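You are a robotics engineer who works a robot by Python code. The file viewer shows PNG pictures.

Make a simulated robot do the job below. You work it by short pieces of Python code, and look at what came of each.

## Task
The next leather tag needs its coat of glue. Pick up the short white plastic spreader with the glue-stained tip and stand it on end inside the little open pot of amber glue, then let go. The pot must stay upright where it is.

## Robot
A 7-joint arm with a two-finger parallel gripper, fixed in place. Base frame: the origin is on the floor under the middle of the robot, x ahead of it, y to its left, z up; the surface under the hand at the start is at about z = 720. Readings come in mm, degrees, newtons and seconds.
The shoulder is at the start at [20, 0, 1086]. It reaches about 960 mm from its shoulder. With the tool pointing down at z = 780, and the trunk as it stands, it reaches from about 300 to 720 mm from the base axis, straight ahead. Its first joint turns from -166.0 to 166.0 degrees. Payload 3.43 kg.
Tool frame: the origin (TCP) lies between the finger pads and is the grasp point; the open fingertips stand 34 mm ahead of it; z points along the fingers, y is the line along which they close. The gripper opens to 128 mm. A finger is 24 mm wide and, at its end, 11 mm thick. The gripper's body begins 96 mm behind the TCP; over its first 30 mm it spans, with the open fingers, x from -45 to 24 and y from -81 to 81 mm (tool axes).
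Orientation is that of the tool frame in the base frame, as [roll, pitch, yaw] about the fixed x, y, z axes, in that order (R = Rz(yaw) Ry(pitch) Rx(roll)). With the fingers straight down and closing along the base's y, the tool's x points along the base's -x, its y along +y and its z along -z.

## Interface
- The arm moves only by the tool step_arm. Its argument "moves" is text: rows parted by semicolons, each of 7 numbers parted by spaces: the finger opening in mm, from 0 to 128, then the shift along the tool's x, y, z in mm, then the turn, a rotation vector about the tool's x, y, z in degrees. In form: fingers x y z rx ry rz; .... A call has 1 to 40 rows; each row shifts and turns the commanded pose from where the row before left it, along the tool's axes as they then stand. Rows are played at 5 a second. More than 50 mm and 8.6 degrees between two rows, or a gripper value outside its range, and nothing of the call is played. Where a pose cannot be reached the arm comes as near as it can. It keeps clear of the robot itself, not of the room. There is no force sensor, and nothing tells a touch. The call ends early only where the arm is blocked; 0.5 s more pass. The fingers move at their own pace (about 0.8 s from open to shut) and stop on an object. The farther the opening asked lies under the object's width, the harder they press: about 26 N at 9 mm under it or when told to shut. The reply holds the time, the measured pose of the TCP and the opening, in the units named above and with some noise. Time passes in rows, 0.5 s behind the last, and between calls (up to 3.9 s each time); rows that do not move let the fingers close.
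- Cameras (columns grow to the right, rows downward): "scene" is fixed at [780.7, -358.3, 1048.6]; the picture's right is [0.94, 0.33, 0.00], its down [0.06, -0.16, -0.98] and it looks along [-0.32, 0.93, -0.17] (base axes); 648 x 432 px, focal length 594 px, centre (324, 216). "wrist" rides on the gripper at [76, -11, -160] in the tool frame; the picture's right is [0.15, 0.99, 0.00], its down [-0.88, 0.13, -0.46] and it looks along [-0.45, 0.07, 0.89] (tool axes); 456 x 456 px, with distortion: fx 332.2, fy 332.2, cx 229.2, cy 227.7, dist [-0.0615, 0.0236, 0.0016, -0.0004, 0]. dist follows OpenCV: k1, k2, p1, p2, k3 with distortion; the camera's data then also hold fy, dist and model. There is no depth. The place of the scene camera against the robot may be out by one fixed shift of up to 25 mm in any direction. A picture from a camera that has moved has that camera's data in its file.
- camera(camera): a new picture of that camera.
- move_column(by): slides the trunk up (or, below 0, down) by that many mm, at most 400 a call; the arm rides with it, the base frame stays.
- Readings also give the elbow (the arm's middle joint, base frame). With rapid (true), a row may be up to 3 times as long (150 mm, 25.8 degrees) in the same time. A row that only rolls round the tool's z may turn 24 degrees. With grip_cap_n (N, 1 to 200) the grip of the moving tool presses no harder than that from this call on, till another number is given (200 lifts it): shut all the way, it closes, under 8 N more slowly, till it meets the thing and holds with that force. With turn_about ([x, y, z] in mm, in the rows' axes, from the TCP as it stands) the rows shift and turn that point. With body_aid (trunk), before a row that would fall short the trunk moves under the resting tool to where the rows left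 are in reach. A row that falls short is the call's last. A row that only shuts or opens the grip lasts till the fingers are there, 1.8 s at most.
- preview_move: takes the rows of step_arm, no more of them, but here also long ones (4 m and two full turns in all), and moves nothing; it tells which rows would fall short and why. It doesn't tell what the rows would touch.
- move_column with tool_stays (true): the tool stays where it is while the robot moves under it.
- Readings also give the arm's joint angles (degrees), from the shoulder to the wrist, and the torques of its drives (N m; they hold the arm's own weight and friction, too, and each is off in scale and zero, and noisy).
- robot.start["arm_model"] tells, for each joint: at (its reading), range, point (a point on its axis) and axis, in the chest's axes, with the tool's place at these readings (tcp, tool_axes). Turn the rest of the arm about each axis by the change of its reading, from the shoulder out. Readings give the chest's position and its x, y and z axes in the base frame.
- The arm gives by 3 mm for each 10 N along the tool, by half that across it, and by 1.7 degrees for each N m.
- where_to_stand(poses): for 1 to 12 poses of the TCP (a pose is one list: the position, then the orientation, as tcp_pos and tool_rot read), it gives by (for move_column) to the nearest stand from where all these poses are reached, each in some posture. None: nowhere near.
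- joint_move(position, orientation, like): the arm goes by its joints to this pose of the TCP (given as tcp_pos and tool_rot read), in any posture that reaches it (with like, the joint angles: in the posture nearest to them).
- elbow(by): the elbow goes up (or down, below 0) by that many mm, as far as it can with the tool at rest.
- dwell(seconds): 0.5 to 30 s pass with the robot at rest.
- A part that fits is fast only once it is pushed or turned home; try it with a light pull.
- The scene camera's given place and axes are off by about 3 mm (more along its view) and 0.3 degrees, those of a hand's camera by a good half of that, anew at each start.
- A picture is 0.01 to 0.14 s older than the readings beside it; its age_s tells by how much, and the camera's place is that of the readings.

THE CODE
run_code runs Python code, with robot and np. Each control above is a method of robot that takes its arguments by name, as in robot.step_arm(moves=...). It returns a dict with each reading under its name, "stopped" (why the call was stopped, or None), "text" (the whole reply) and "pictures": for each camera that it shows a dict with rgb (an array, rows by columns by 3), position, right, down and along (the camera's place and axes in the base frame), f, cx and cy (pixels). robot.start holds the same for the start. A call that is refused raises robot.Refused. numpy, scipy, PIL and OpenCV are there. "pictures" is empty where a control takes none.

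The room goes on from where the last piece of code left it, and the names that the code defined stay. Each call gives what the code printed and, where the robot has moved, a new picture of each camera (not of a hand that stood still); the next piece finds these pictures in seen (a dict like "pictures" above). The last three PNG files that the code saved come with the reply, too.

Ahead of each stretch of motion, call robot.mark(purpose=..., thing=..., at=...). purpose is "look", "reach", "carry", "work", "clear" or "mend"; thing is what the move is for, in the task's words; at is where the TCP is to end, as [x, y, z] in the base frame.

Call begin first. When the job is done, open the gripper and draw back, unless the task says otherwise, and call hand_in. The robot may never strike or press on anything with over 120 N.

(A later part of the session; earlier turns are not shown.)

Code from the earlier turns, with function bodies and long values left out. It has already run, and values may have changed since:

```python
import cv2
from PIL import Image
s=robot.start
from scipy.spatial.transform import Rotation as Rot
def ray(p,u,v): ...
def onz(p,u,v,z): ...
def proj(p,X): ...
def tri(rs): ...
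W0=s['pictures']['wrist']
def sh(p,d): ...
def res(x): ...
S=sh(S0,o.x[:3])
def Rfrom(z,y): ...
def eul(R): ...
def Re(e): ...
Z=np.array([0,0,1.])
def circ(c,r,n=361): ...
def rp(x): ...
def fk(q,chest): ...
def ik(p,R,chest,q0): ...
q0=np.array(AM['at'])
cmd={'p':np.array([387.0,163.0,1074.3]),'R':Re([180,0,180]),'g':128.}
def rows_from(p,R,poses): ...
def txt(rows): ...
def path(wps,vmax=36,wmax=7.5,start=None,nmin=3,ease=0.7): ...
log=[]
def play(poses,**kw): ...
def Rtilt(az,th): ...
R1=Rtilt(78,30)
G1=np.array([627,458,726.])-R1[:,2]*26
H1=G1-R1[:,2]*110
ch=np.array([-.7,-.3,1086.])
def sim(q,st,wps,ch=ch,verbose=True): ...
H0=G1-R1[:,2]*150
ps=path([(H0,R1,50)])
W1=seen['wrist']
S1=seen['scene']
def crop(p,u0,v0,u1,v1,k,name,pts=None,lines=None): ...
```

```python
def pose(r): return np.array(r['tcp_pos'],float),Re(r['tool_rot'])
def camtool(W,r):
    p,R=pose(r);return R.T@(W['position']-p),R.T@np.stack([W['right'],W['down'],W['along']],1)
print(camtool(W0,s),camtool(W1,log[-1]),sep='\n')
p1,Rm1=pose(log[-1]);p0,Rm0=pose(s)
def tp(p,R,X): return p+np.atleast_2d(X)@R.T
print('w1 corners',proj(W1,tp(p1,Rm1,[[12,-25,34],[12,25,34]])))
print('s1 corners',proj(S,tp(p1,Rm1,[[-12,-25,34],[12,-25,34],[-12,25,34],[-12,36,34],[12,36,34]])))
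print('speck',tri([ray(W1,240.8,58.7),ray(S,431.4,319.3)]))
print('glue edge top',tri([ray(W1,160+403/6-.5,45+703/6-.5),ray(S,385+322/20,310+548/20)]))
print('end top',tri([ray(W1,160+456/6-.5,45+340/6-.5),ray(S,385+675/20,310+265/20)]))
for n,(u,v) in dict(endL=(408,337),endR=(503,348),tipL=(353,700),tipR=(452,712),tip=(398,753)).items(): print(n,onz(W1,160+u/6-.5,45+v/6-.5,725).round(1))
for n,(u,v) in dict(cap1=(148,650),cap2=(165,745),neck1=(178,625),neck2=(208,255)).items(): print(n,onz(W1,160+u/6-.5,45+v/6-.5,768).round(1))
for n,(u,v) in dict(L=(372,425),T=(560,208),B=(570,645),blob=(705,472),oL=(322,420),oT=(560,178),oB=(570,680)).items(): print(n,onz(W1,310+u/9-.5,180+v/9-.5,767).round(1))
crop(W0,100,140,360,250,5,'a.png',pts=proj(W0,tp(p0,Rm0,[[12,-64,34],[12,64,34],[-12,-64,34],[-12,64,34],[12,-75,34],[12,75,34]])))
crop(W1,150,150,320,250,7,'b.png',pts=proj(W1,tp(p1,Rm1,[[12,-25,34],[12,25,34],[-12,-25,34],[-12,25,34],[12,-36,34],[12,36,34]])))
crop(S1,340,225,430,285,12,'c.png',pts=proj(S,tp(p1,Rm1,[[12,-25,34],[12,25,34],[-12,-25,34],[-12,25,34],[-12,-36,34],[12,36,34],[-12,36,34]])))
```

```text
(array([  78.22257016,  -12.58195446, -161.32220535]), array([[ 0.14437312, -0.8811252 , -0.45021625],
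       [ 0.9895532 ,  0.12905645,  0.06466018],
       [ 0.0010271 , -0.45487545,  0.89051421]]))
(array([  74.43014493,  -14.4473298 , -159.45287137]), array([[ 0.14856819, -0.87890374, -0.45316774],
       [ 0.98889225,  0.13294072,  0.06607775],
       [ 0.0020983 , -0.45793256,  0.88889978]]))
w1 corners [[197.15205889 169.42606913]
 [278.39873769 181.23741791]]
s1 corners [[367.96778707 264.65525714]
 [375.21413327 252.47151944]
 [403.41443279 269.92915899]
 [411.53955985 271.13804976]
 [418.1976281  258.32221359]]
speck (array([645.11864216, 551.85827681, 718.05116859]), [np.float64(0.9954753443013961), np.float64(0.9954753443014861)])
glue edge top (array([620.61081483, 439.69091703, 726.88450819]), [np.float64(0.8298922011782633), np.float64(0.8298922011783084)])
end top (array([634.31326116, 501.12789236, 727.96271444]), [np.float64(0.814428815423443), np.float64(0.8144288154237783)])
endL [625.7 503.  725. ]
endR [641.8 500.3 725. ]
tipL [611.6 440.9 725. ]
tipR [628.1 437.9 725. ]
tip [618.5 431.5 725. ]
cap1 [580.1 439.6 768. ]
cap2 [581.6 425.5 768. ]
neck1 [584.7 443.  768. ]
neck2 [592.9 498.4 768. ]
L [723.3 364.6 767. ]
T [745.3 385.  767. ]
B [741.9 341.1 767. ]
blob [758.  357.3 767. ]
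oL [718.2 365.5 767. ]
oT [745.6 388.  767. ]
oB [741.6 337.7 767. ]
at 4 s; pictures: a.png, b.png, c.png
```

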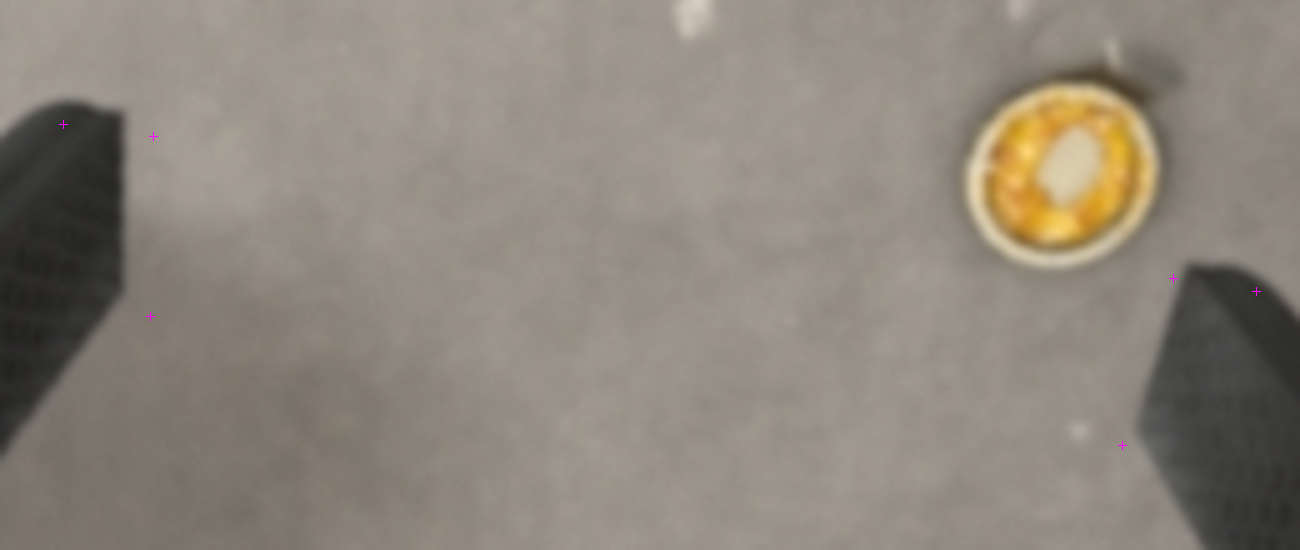

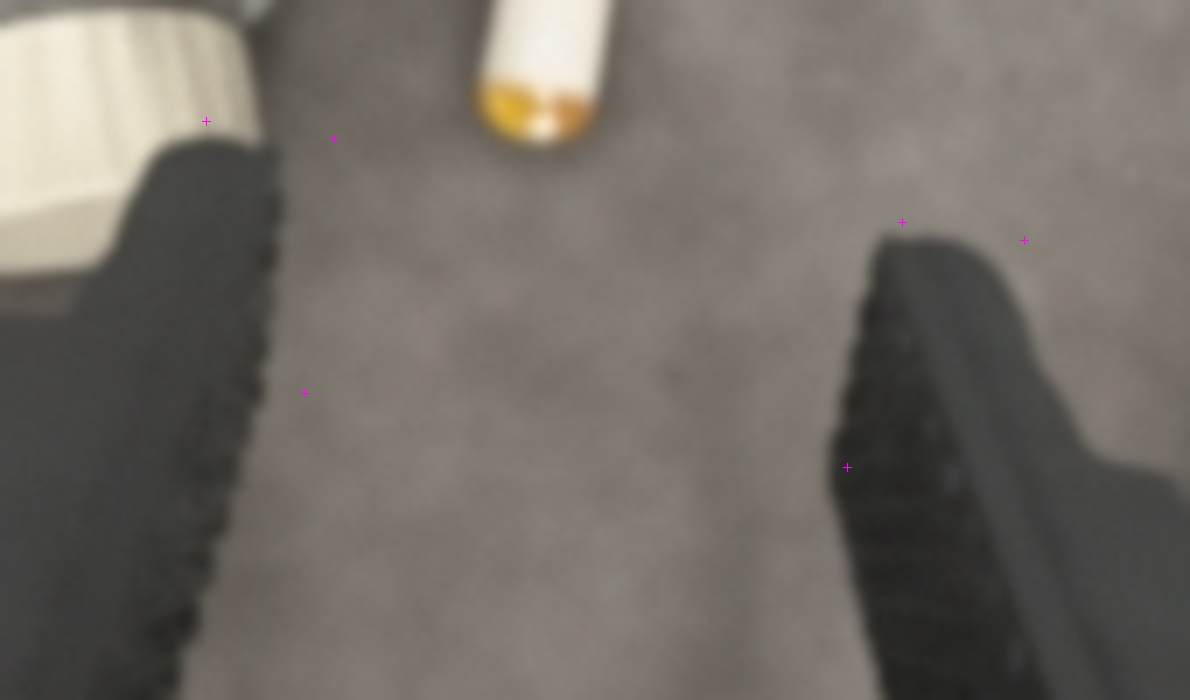

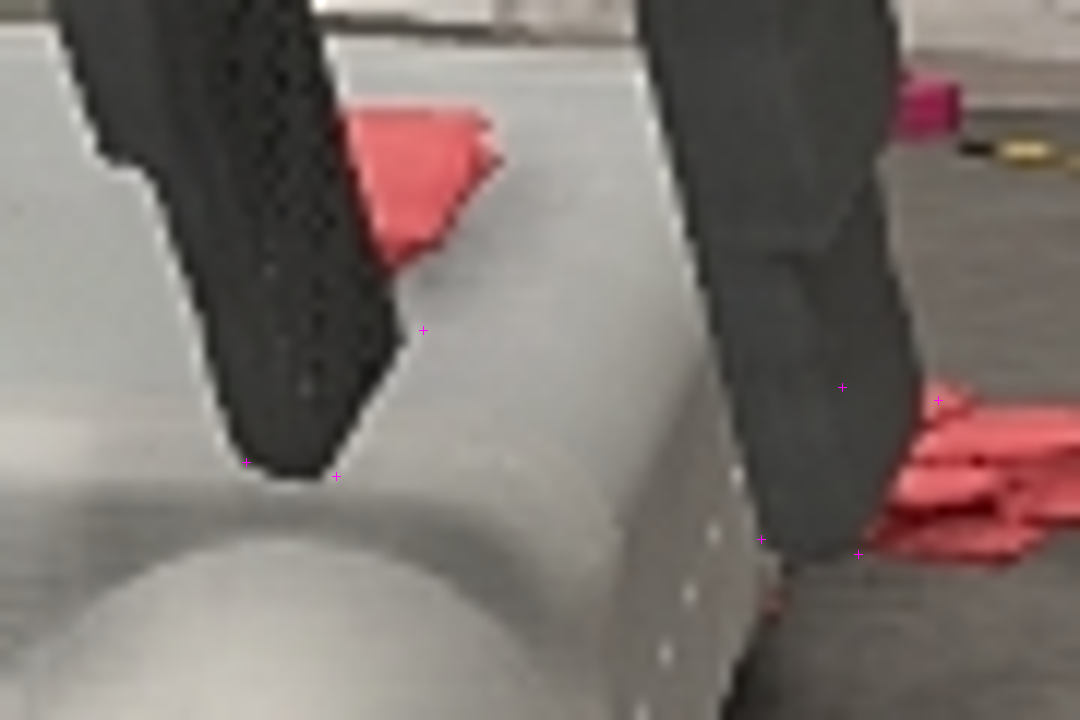

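```python
r=robot.camera(camera='wrist');print(r.keys());print(r['text'])
def snap(n=8,cams=('wrist','scene')):
    out={};P=[];Rr=[];G=[];Q=[]
    for c in cams:
        L=[]
        for i in range(n):
            r=robot.camera(camera=c);L.append(r['pictures'][c])
            if 'tcp_pos' in r: P.append(r['tcp_pos']);Rr.append(Re(r['tool_rot']));G.append(r['grip_width']);Q.append(r.get('joint angles'))
        q=dict(L[0]);q['rgb']=np.mean([l['rgb'] for l in L],0).round().astype(np.uint8)
        for k in('position','right','down','along'): q[k]=np.mean([l[k] for l in L],0)
        q['sd']=np.std([l['position'] for l in L],0)
        out[c]=q
    if P:
        out['p']=np.mean(P,0);out['R']=Rot.from_matrix(np.array(Rr)).mean().as_matrix();out['g']=np.mean(G);out['psd']=np.std(P,0)
    return out
A1=snap(6)
print({k:v for k,v in A1.items() if k not in('wrist','scene')},A1['wrist']['position'],A1['wrist']['sd'])
```

```text
dict_keys(['stopped', 'text', 'taken', 'pictures'])
taken
{} [ 592.8  360.6 1053.6] [1.13686838e-13 5.68434189e-14 2.27373675e-13]
at 4 s; pictures: none, as the robot has not moved
```

```python
MP=np.array([76,-11,-160.]);MR=Rot.from_matrix([camtool(W0,s)[1],camtool(W1,log[0])[1]]).mean().as_matrix()
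def wcam(W,p,R):
    q=dict(W);q['position']=p+R@MP;M=R@MR;q['right'],q['down'],q['along']=M.T;return q
print('fk',fk(np.array(log[0]['joint angles']),ch)[0].round(1))
pe=np.array([609.2,372.3,878.3]);W1n=wcam(W1,pe,R1)
print('corners',proj(W1n,tp(pe,R1,[[12,-25,34],[12,25,34]])))
print('speck',tri([ray(W1n,240.8,58.7),ray(S,431.4,319.3)]))
f=lambda u,v,z:onz(W1n,160+u/6-.5,45+v/6-.5,z)
end=(f(408,337,725)+f(503,348,725))/2;gl=(f(353,700,725)+f(452,712,725))/2;tip=f(398,753,724)
ax=(end-gl)/np.linalg.norm(end-gl);az=np.degrees(np.arctan2(ax[1],ax[0]));wv=np.array([ax[1],-ax[0],0])
print(end,gl,tip,az,(end-tip)@ax)
for n,(u,v) in dict(cap1=(148,650),cap2=(165,745),neck1=(178,625),neck2=(208,255)).items(): print(n,((f(u,v,768)-gl)@wv).round(1))
R1=Rtilt(az,30)
C=gl+ax*23+wv*2.0;C[2]=720.0
G1=C-34*R1[:,2]+12*R1[:,0];print(G1)
robot.mark(purpose="reach",thing="white plastic spreader",at=[float(v) for v in G1.round()])
ps=path([(G1-R1[:,2]*90,R1,28),(G1-R1[:,2]*28,R1,28)],vmax=22)
print(len(ps),robot.preview_move(moves=txt(rows_from(cmd['p'],cmd['R'],ps+[(G1,R1,28)])))['text'])
r=play(ps)
```

```text
fk [608.3 371.5 878.4]
corners [[191.3697843  171.49342255]
 [272.34241074 183.02002335]]
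speck (array([646.92260043, 551.34058021, 718.88963631]), [np.float64(0.7922612651641752), np.float64(0.7922612651642109)])
[637.27755764 502.2136226  725.        ] [623.11556788 439.72433455 725.        ] [621.78153441 432.00877222 724.        ] 77.23071865327128 71.89356226827616
cap1 -39.0
cap2 -34.5
neck1 -35.3
neck2 -39.4
[628.68922367 455.26917354 755.44486373]
6 every row is in reach
time: 6.0
tcp_pos: [625.1, 441.2, 778.5]
tool_rot: [180.0, -30.0, 77.4]
grip_width: 27.8
joint angles: [-30.3, 71.4, -3.0, 53.6, 39.5, 40.7, 105.1]
joint torques: [-0.64, -22.59, -0.01, -6.64, 0.65, -0.3, -0.11]
elbow: [325.2, 177.4, 1166.8]
joints allow a turn about the tool's z of: [70.0, -320.0]
trunk travel left (down, up): [-150.0, 174.0]
chest position: [-0.7, -0.3, 1086.1]
chest axes: [[1.0, 0.0, 0.0], [0.0, 1.0, 0.0], [0.0, 0.0, 1.0]]
cmd [625.6 441.6 779.7] [-180.   -30.    77.2] err [-0.5 -0.4 -1.2] [ 0.   -0.    0.17]
at 6 s; pictures: scene, wrist
```

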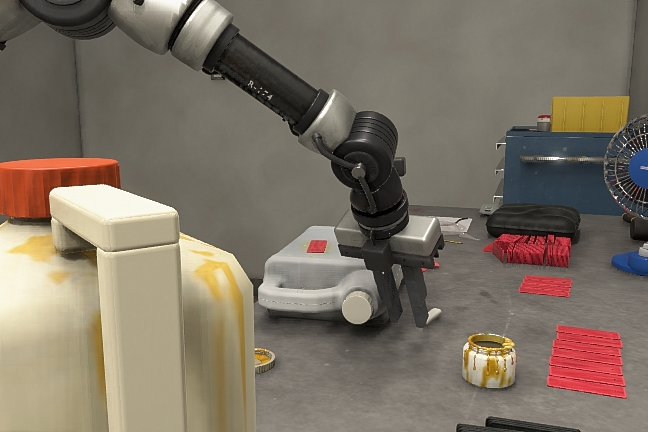

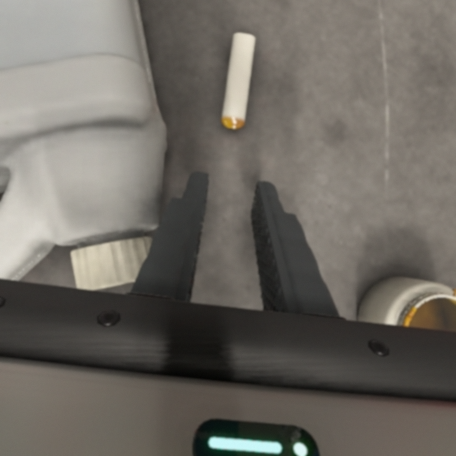

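```python
A2=snap(4);W2=A2['wrist'];S2=A2['scene']
print(W2['position'],fk(np.array(log[-1]['joint angles']),ch)[0].round(1))
pe2=np.array([625.3,441.3,779.2]);W2n=wcam(W2,pe2,R1);print(W2n['position'])
crop(W2,150,15,330,235,5,'a.png',pts=proj(W2n,np.array([end,tip,[646.9,551.3,719]])))
crop(S2,330,270,470,360,8,'b.png',pts=proj(S,np.array([end,tip,[646.9,551.3,719]])))
d=np.abs(S2['rgb'].astype(int)-A1['scene']['rgb']).max(2)
Image.fromarray(np.clip(d*4,0,255).astype(np.uint8)).resize((1296,864)).save('c.png')
print(onz(W2n,233,129,724),onz(W2n,244,34,725))
```

```text
[609.4 429.  955. ] [623.9 441.6 778.3]
[611.43745099 429.89996381 955.76406461]
[638.43090081 508.80595551 724.        ] [653.2990113  579.52432845 725.        ]
at 6 s; pictures: a.png, b.png, c.png
```

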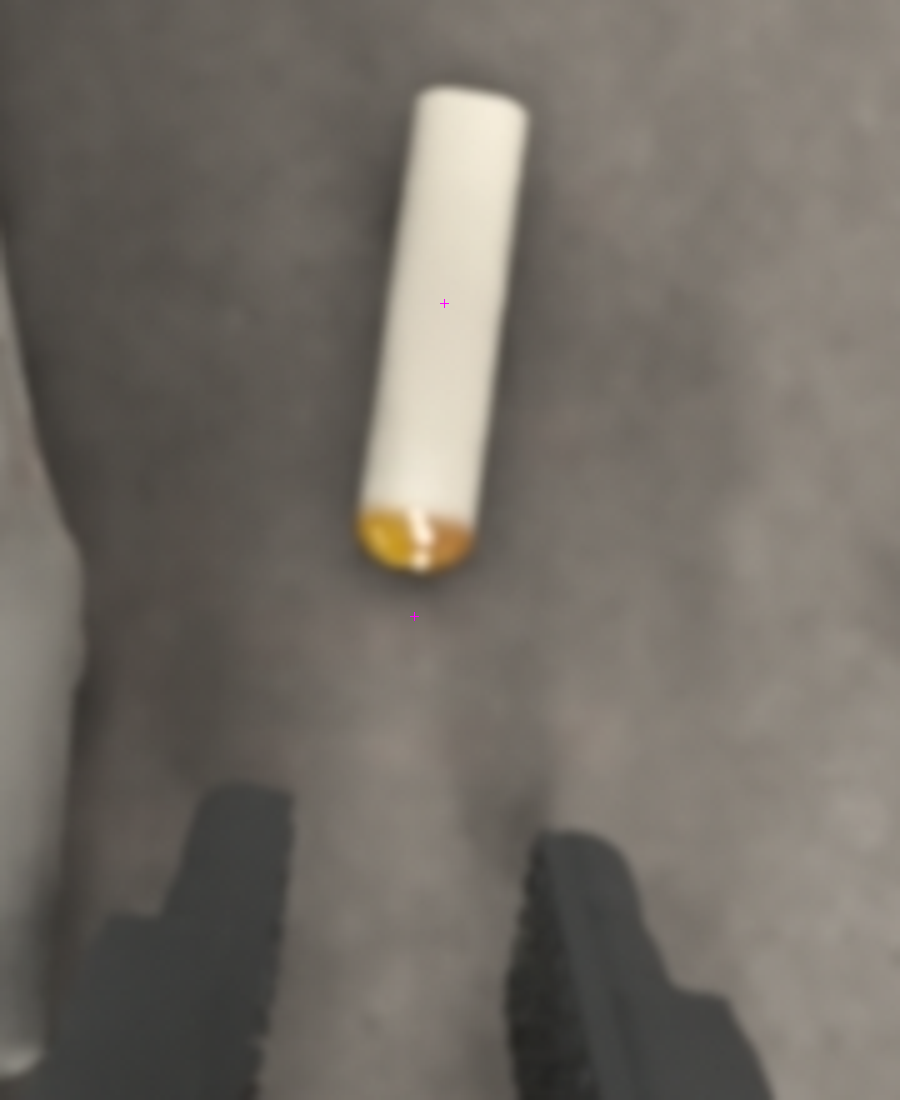

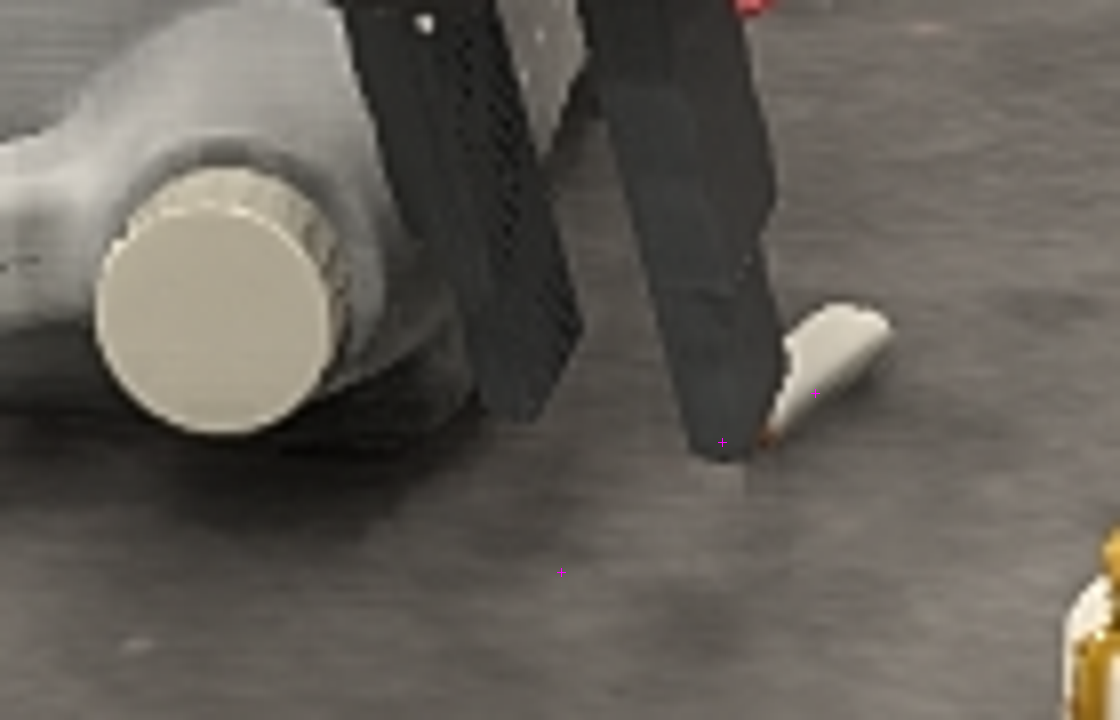

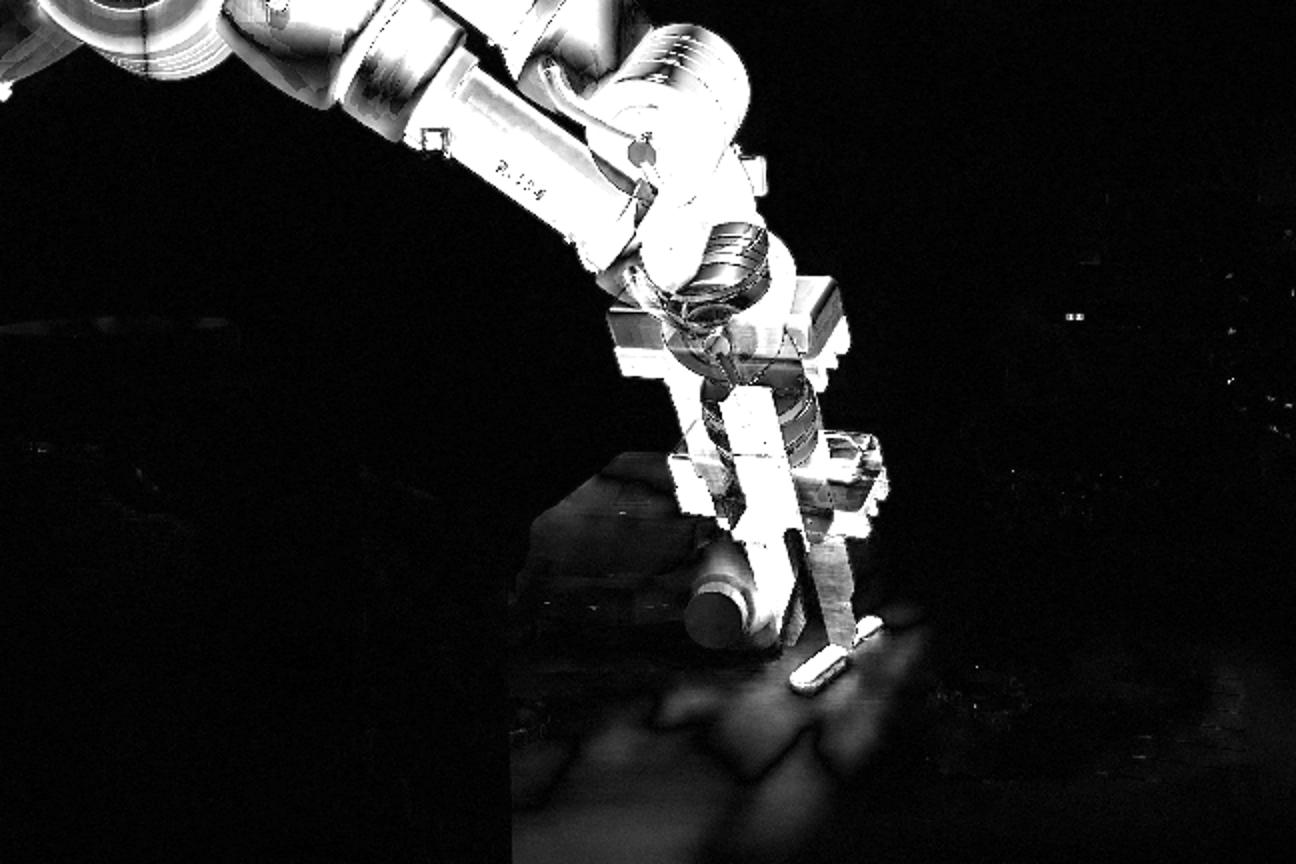

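```python
def box(p,R,x,y,z):
    V=np.array([[a,b,c] for a in x for b in y for c in z],float);V=tp(p,R,V)
    E=[(i,j) for i in range(8) for j in range(i+1,8) if bin(i^j).count('1')==1]
    return [V[[i,j]] for i,j in E]
S1a=A1['scene']
def br(p,g=0.6):
    q=dict(p);q['rgb']=(255*(p['rgb']/255.)**g).astype(np.uint8);return q
crop(br(S1a),285,90,445,280,6,'a.png',lines=[proj(S,l) for l in box(pe,Rtilt(78,30),(-45,24),(-81,81),(-126,-96))])
crop(br(S2),310,170,470,340,6,'b.png',lines=[proj(S,l) for l in box(pe2,R1,(-45,24),(-81,81),(-126,-96))])
crop(W2,0,0,260,310,4,'c.png')
```

```text
at 6 s; pictures: a.png, b.png, c.png
```

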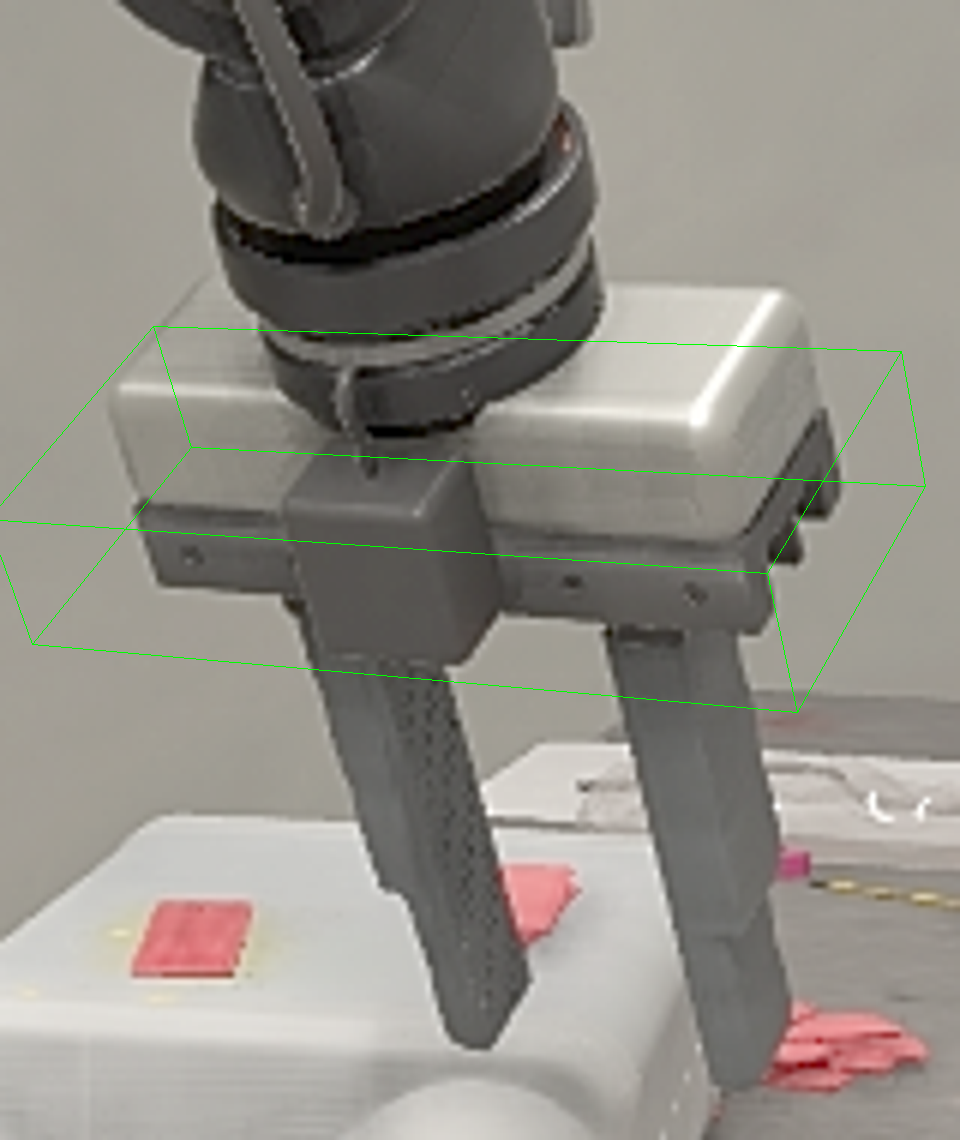

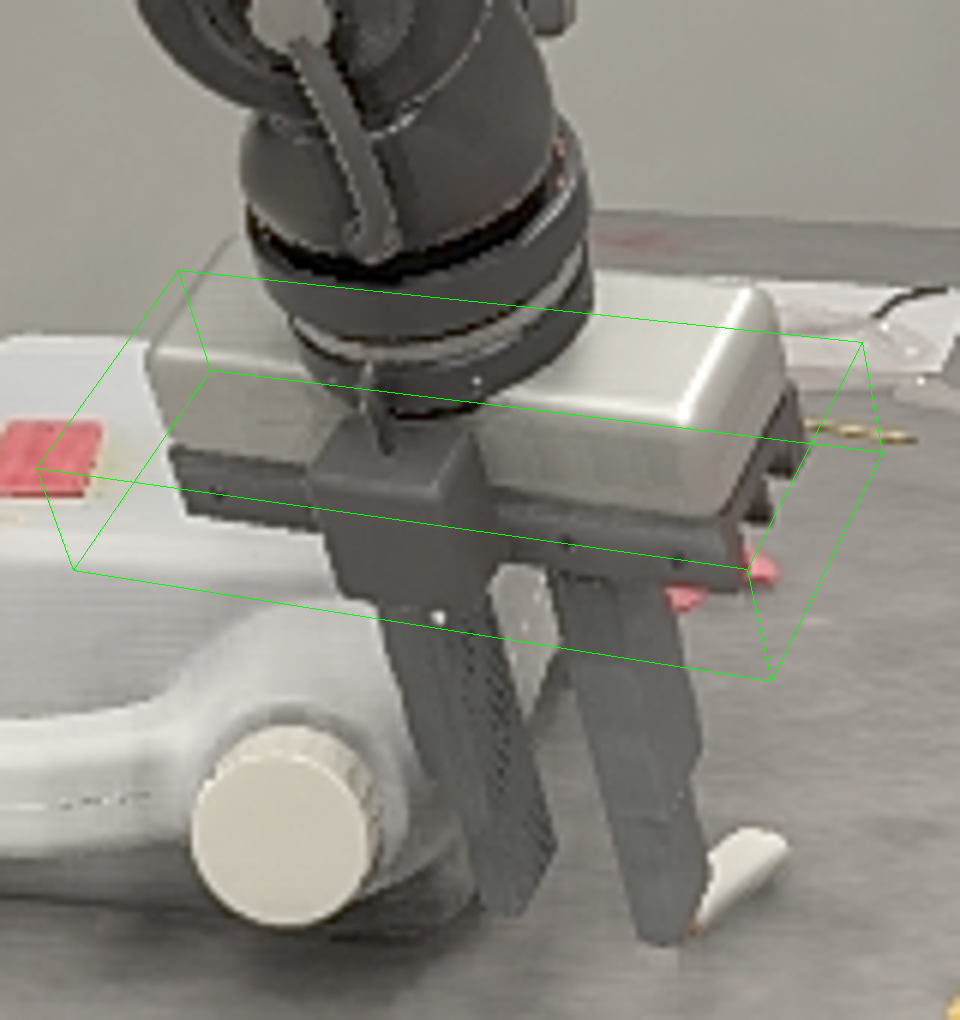

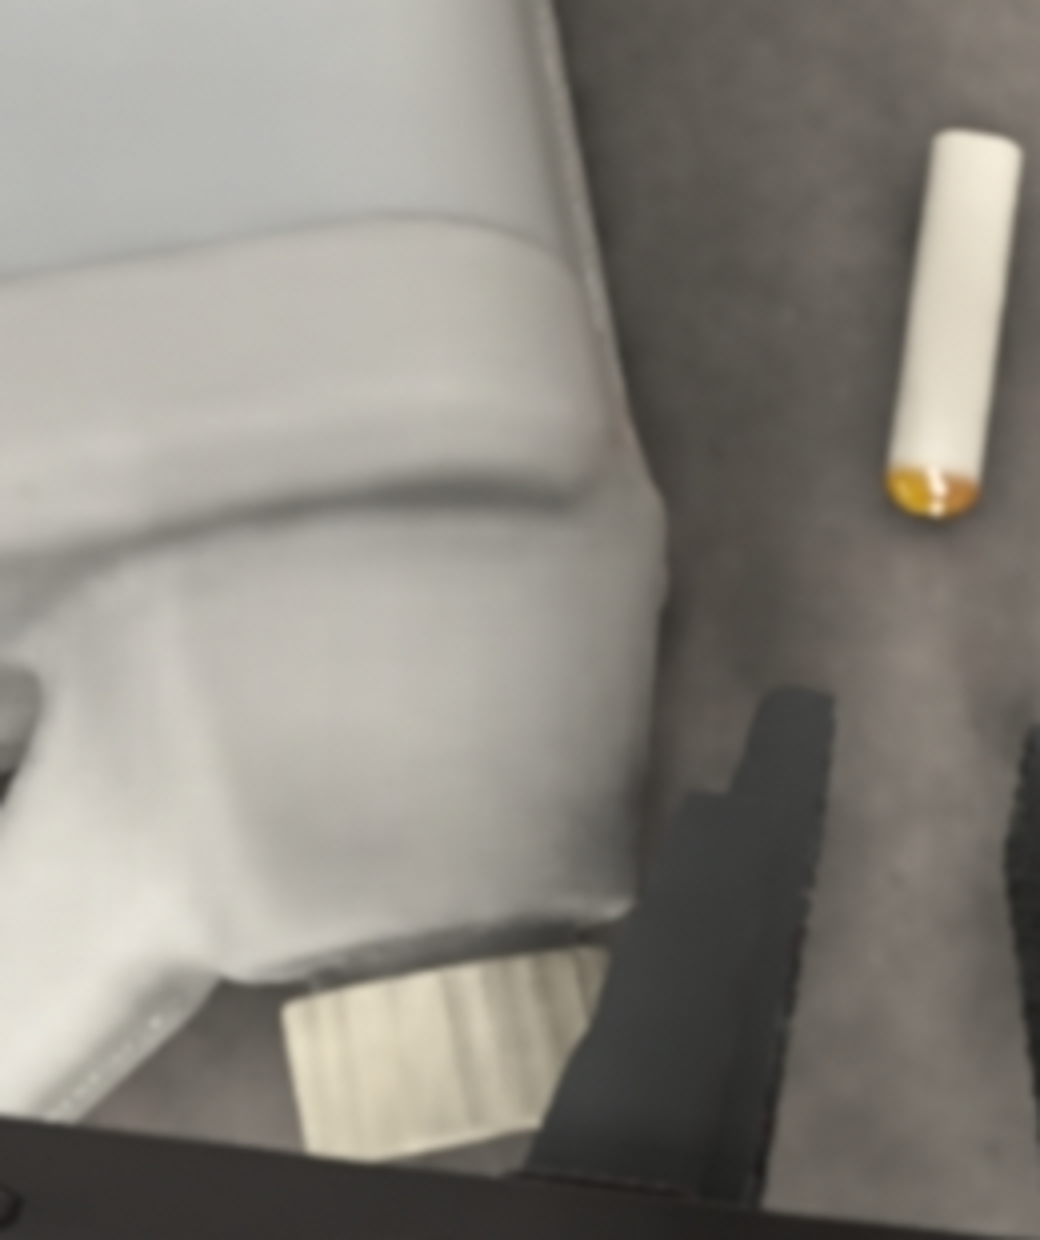

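```python
def grip_boxes(g):
    h=g/2+1
    B=[((-24,24),(-68,68),(-141,-96)),((-45,-24),(-17,17),(-138,-96)),((-40,40),(-40,40),(-200,-141))]
    for sg in(-1,1):
        B+=[((-12,12),tuple(sorted((sg*h,sg*(h+11)))),(-12,34)),((-13,13),tuple(sorted((sg*h,sg*(h+16)))),(-96,-12))]
    return B
ja=np.array([np.cos(np.radians(94)),np.sin(np.radians(94)),0]);jw=np.array([ja[1],-ja[0],0])
jc=np.array([562,423,767.])
def ring(t,r,dx=0):
    a=np.linspace(0,2*np.pi,49);return jc+ja*t+jw*dx+np.outer(r*np.cos(a),jw)+np.outer(r*np.sin(a),Z)
J=[ring(0,22),ring(17,22),ring(20,27),ring(48,35),ring(75,40)]
def jb(t,w,z): return jc*[1,1,0]+ja*t+jw*w+Z*z
J+=[np.array([jb(80,38,740),jb(80,38,795),jb(80,18,812),jb(80,-140,812)]),np.array([jb(80,18,812),jb(300,18,812)]),np.array([jb(80,38,795),jb(300,38,795)])]
crop(br(S1a),285,90,445,340,4,'a.png',lines=[proj(S,l) for b in grip_boxes(50) for l in box(pe,Rtilt(78,30),*b)]+[proj(S,l) for l in J])
crop(W1,0,0,260,230,4,'b.png',lines=[proj(W1n,l) for l in J])
crop(W2,0,0,260,310,4,'c.png',lines=[proj(W2n,l) for l in J[:6]])
```

```text
at 6 s; pictures: a.png, b.png, c.png
```

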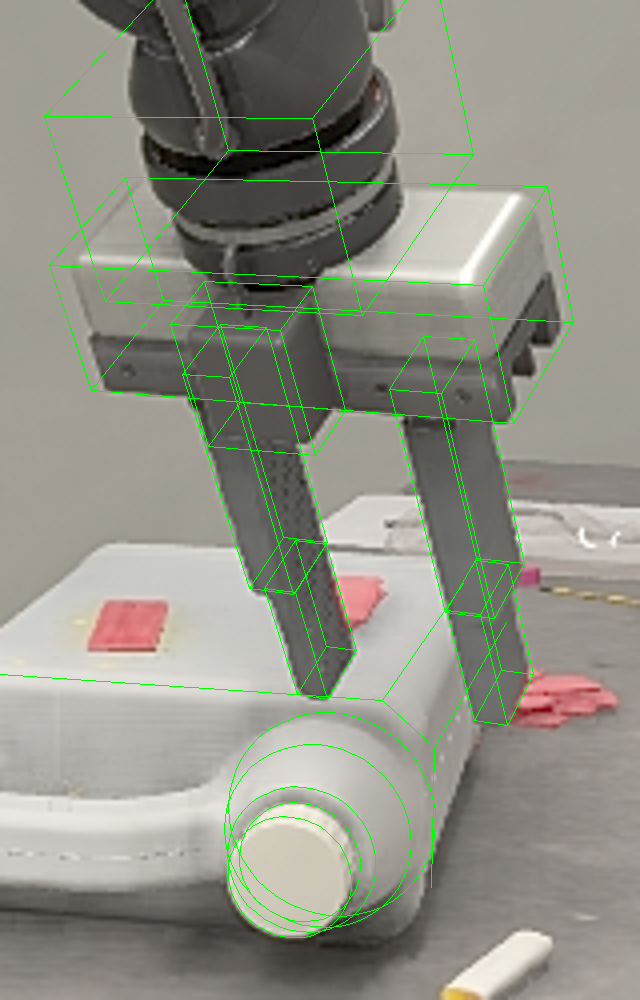

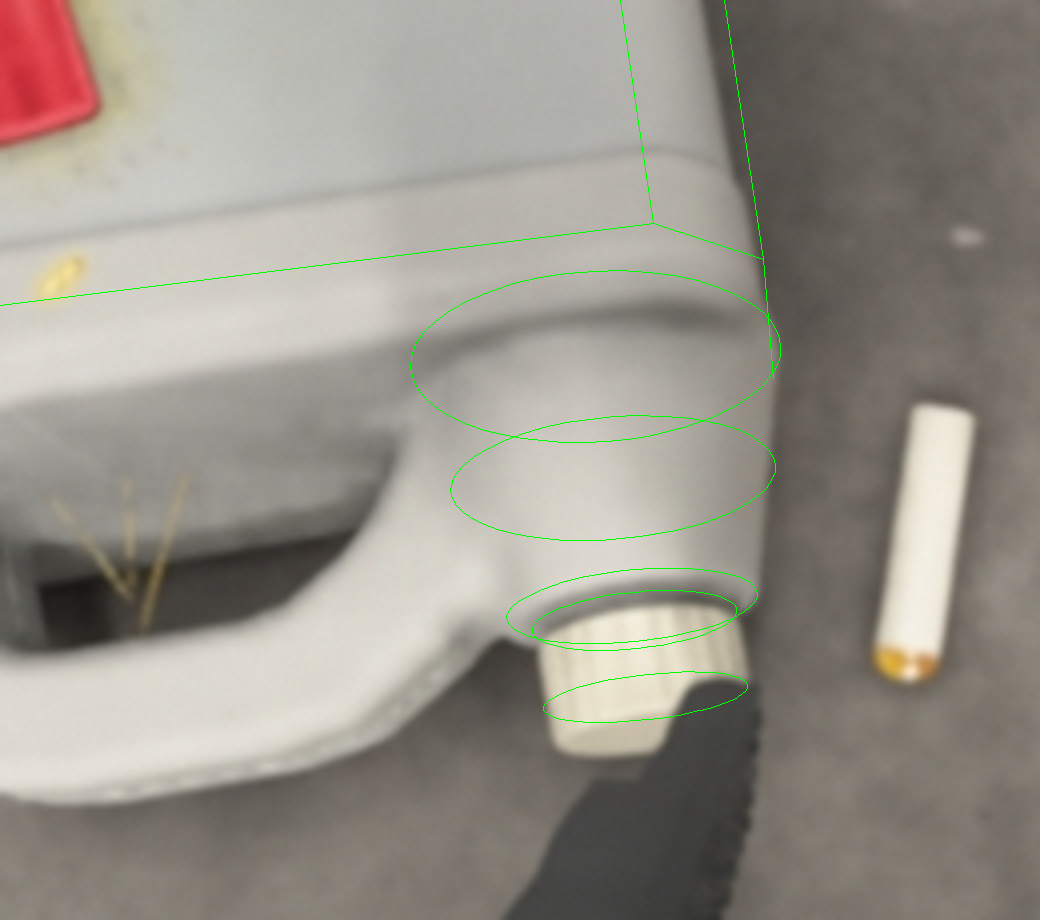

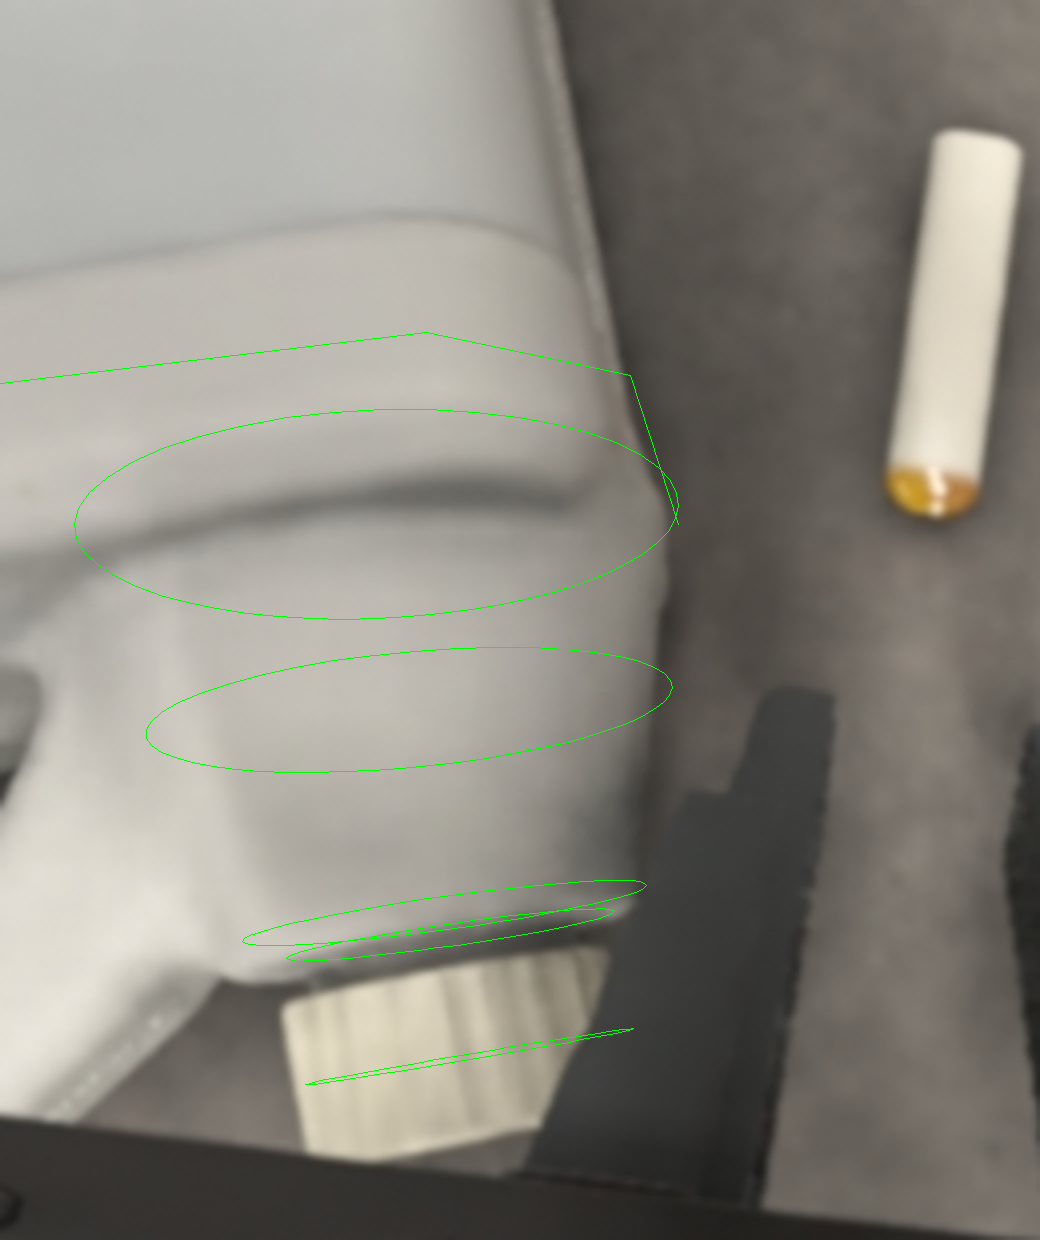

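```python
from scipy.spatial import cKDTree
jc=np.array([562.5,416,769.])
JP=[]
for t in np.arange(0,76,2.):
    rr=np.interp(t,[0,19,20,48,75],[22,22,27,35,40]);JP.append(ring(t,rr))
for t in np.arange(68,300,3.):
    zt=np.interp(t,[68,76,95],[805,812,816])
    for w in np.arange(-140,18,3.): JP.append([jb(t,w,zt)])
    for a in np.linspace(0,np.pi/2,12): JP.append([jb(t,18+20*np.sin(a),zt-20+20*np.cos(a))])
    for z in np.arange(722,796,3.): JP.append([jb(t,38,z)])
for t in np.arange(10,40,3.):
    for w in np.arange(-150,-25,3.): JP.append([jb(t,w,785)])
JP=np.vstack(JP)
def clear(p,R,g,pts=JP):
    L=(pts-p)@R;out=[]
    for b in grip_boxes(g):
        b=np.array(b,float);d=np.maximum(np.maximum(b[:,0]-L,L-b[:,1]),0);out.append(np.linalg.norm(d,axis=1).min())
    return np.array(out)
f2=lambda u,v,z:onz(W2n,150+u/5-.5,15+v/5-.5,z)
end=(f2(416,90,725)+f2(529,103,725))/2;gl=(f2(361,508,725)+f2(477,522,725))/2;tip=f2(414,574,724)
ax=(end-gl)/np.linalg.norm(end-gl);az=np.degrees(np.arctan2(ax[1],ax[0]));wv=np.array([ax[1],-ax[0],0])
print(end,gl,tip,az,(end-tip)@ax,np.linalg.norm(f2(361,508,725)-f2(477,522,725)))
print('end tri',tri([ray(W2n,150+473/5-.5,15+90/5-.5),ray(S,330+858/8,270+306/8)]))
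print('now',clear(pe2,R1,28).round())
qn=np.array(log[-1]['joint angles'])
for s_ in (14,22,30):
  for th in (33,36,39,42,45):
    R=Rtilt(az,th);C=tip+ax*s_;C[2]=720;G=C-34*R[:,2]+12*R[:,0];w=G-251*R[:,2]
    out=[]
    for dz in (0,-60,-120):
        q,e=ik(G,R,ch+Z*dz,qn);out.append((round(np.linalg.norm(w-[19.3,-.3,1086+dz])),round(q[3]),round(e,1)))
    print(s_,th,clear(G,R,30).round()[[0,1,2,4]],out,robot.preview_move(moves=txt(rows_from(cmd['p'],cmd['R'],[(G,R,28)])))['text'][:150].replace('\n',' | '))
```

```text
[653.33550219 579.68597445 725.        ] [639.35565484 516.85333956 725.        ] [637.9088887  508.62129058 724.        ] 77.45638628450904 72.71883252235347 16.695872784382274
end tri (array([651.84012727, 577.56423186, 729.15948225]), [np.float64(0.9145197706570762), np.float64(0.9145197706570729)])
now [ 66.  76. 113.  10.   9.  51.  52.]
14 33 [19. 33. 61.  4.] [(713, 18, np.float64(0.0)), (705, 29, np.float64(0.0)), (702, 32, np.float64(0.0))] every row is in reach
14 36 [17. 31. 56.  4.] [(705, 29, np.float64(0.0)), (697, 37, np.float64(0.0)), (693, 39, np.float64(0.0))] every row is in reach
14 39 [14. 28. 50.  4.] [(698, 35, np.float64(0.0)), (689, 42, np.float64(0.0)), (685, 44, np.float64(0.0))] every row is in reach
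14 42 [10. 24. 46.  3.] [(692, 40, np.float64(0.0)), (682, 46, np.float64(0.0)), (677, 48, np.float64(0.0))] every row is in reach
14 45 [ 7. 20. 42.  3.] [(687, 43, np.float64(0.0)), (676, 49, np.float64(0.0)), (670, 52, np.float64(0.0))] every row is in reach
22 33 [18. 33. 59.  5.] [(718, 12, np.float64(3.8)), (711, 22, np.float64(0.0)), (708, 26, np.float64(0.0))] would fall short: row 1 (row 1: the arm is stretched; short by 4.0 mm and 0.0 degrees; the last pose is in reach with the trunk moved by -50.0 mm; wit
22 36 [15. 30. 55.  4.] [(711, 22, np.float64(0.0)), (702, 32, np.float64(0.0)), (699, 35, np.float64(0.0))] every row is in reach
22 39 [11. 27. 49.  4.] [(704, 30, np.float64(0.0)), (695, 38, np.float64(0.0)), (691, 41, np.float64(0.0))] every row is in reach
22 42 [ 8. 25. 43.  4.] [(698, 36, np.float64(0.0)), (688, 43, np.float64(0.0)), (683, 45, np.float64(0.0))] every row is in reach
22 45 [ 4. 22. 38.  4.] [(692, 40, np.float64(0.0)), (681, 46, np.float64(0.0)), (676, 49, np.float64(0.0))] every row is in reach
30 33 [17. 32. 57.  7.] [(724, 12, np.float64(8.4)), (716, 12, np.float64(2.2)), (714, 12, np.float64(0.2))] would fall short: row 1 (row 1: the arm is stretched; short by 12.0 mm and 0.0 degrees; the last pose is in reach with the trunk moved by -100.0 mm; w
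30 36 [13. 29. 53.  6.] [(716, 12, np.float64(2.3)), (708, 26, np.float64(0.0)), (705, 30, np.float64(0.0))] every row is in reach
30 39 [ 9. 26. 48.  4.] [(709, 24, np.float64(0.0)), (700, 34, np.float64(0.0)), (696, 37, np.float64(0.0))] every row is in reach
30 42 [ 6. 23. 42.  4.] [(703, 31, np.float64(0.0)), (693, 39, np.float64(0.0)), (688, 42, np.float64(0.0))] every row is in reach
30 45 [ 2. 21. 36.  4.] [(698, 36, np.float64(0.0)), (687, 43, np.float64(0.0)), (681, 46, np.float64(0.0))] every row is in reach
at 6 s; pictures: scene, wrist
```

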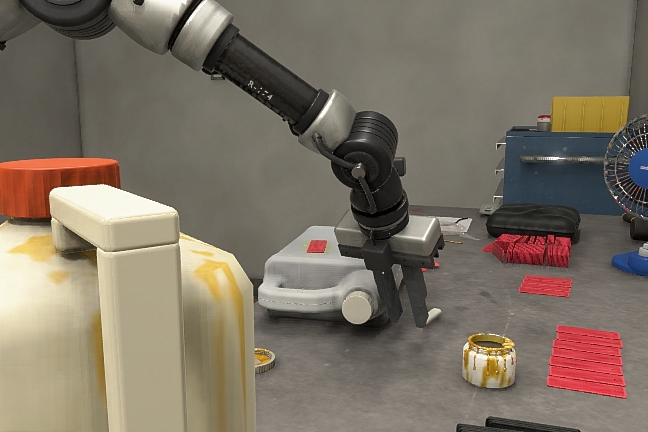

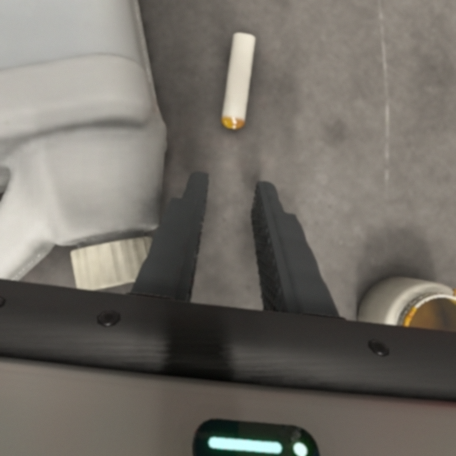

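```python
fl=[proj(S,l) for b in grip_boxes(28)[3:] for l in box(pe2,R1,*b)]
crop(br(S2,0.7),375,280,450,340,14,'a.png',lines=fl)
def sprd(t,e,w=16.5,z0=719.5,h=9):
    a=(e-t)*[1,1,0];L=np.linalg.norm(a);a/=L;R=np.stack([a,np.cross(Z,a),Z],1)
    return box(np.array([t[0],t[1],z0]),R,(0,L),(-w/2,w/2),(0,h))
crop(S1a,385,310,440,356,18,'b.png',lines=[proj(S,l) for l in sprd(np.array([621.8,432,0]),np.array([637.3,502.2,0]))],pts=proj(S,[[646.9,551.3,719.5]]))
pc=np.array([746.3,362.5,767.])
crop(S1a,455,325,525,395,14,'c.png',lines=[proj(S,circ([pc[0],pc[1],719.5],31)),proj(S,circ(pc,25.5)),proj(S,circ(pc,22))])
for n,(u,v) in dict(L=(372,425),T=(560,208),B=(570,645),blob=(705,472),oL=(322,420),oT=(560,178),oB=(570,680)).items(): print(n,onz(W1n,310+u/9-.5,180+v/9-.5,767).round(1))
```

```text
L [726.8 364.3 767. ]
T [749.  384.7 767. ]
B [745.5 340.7 767. ]
blob [761.7 356.9 767. ]
oL [721.7 365.2 767. ]
oT [749.3 387.8 767. ]
oB [745.1 337.2 767. ]
at 6 s; pictures: a.png, b.png, c.png
```

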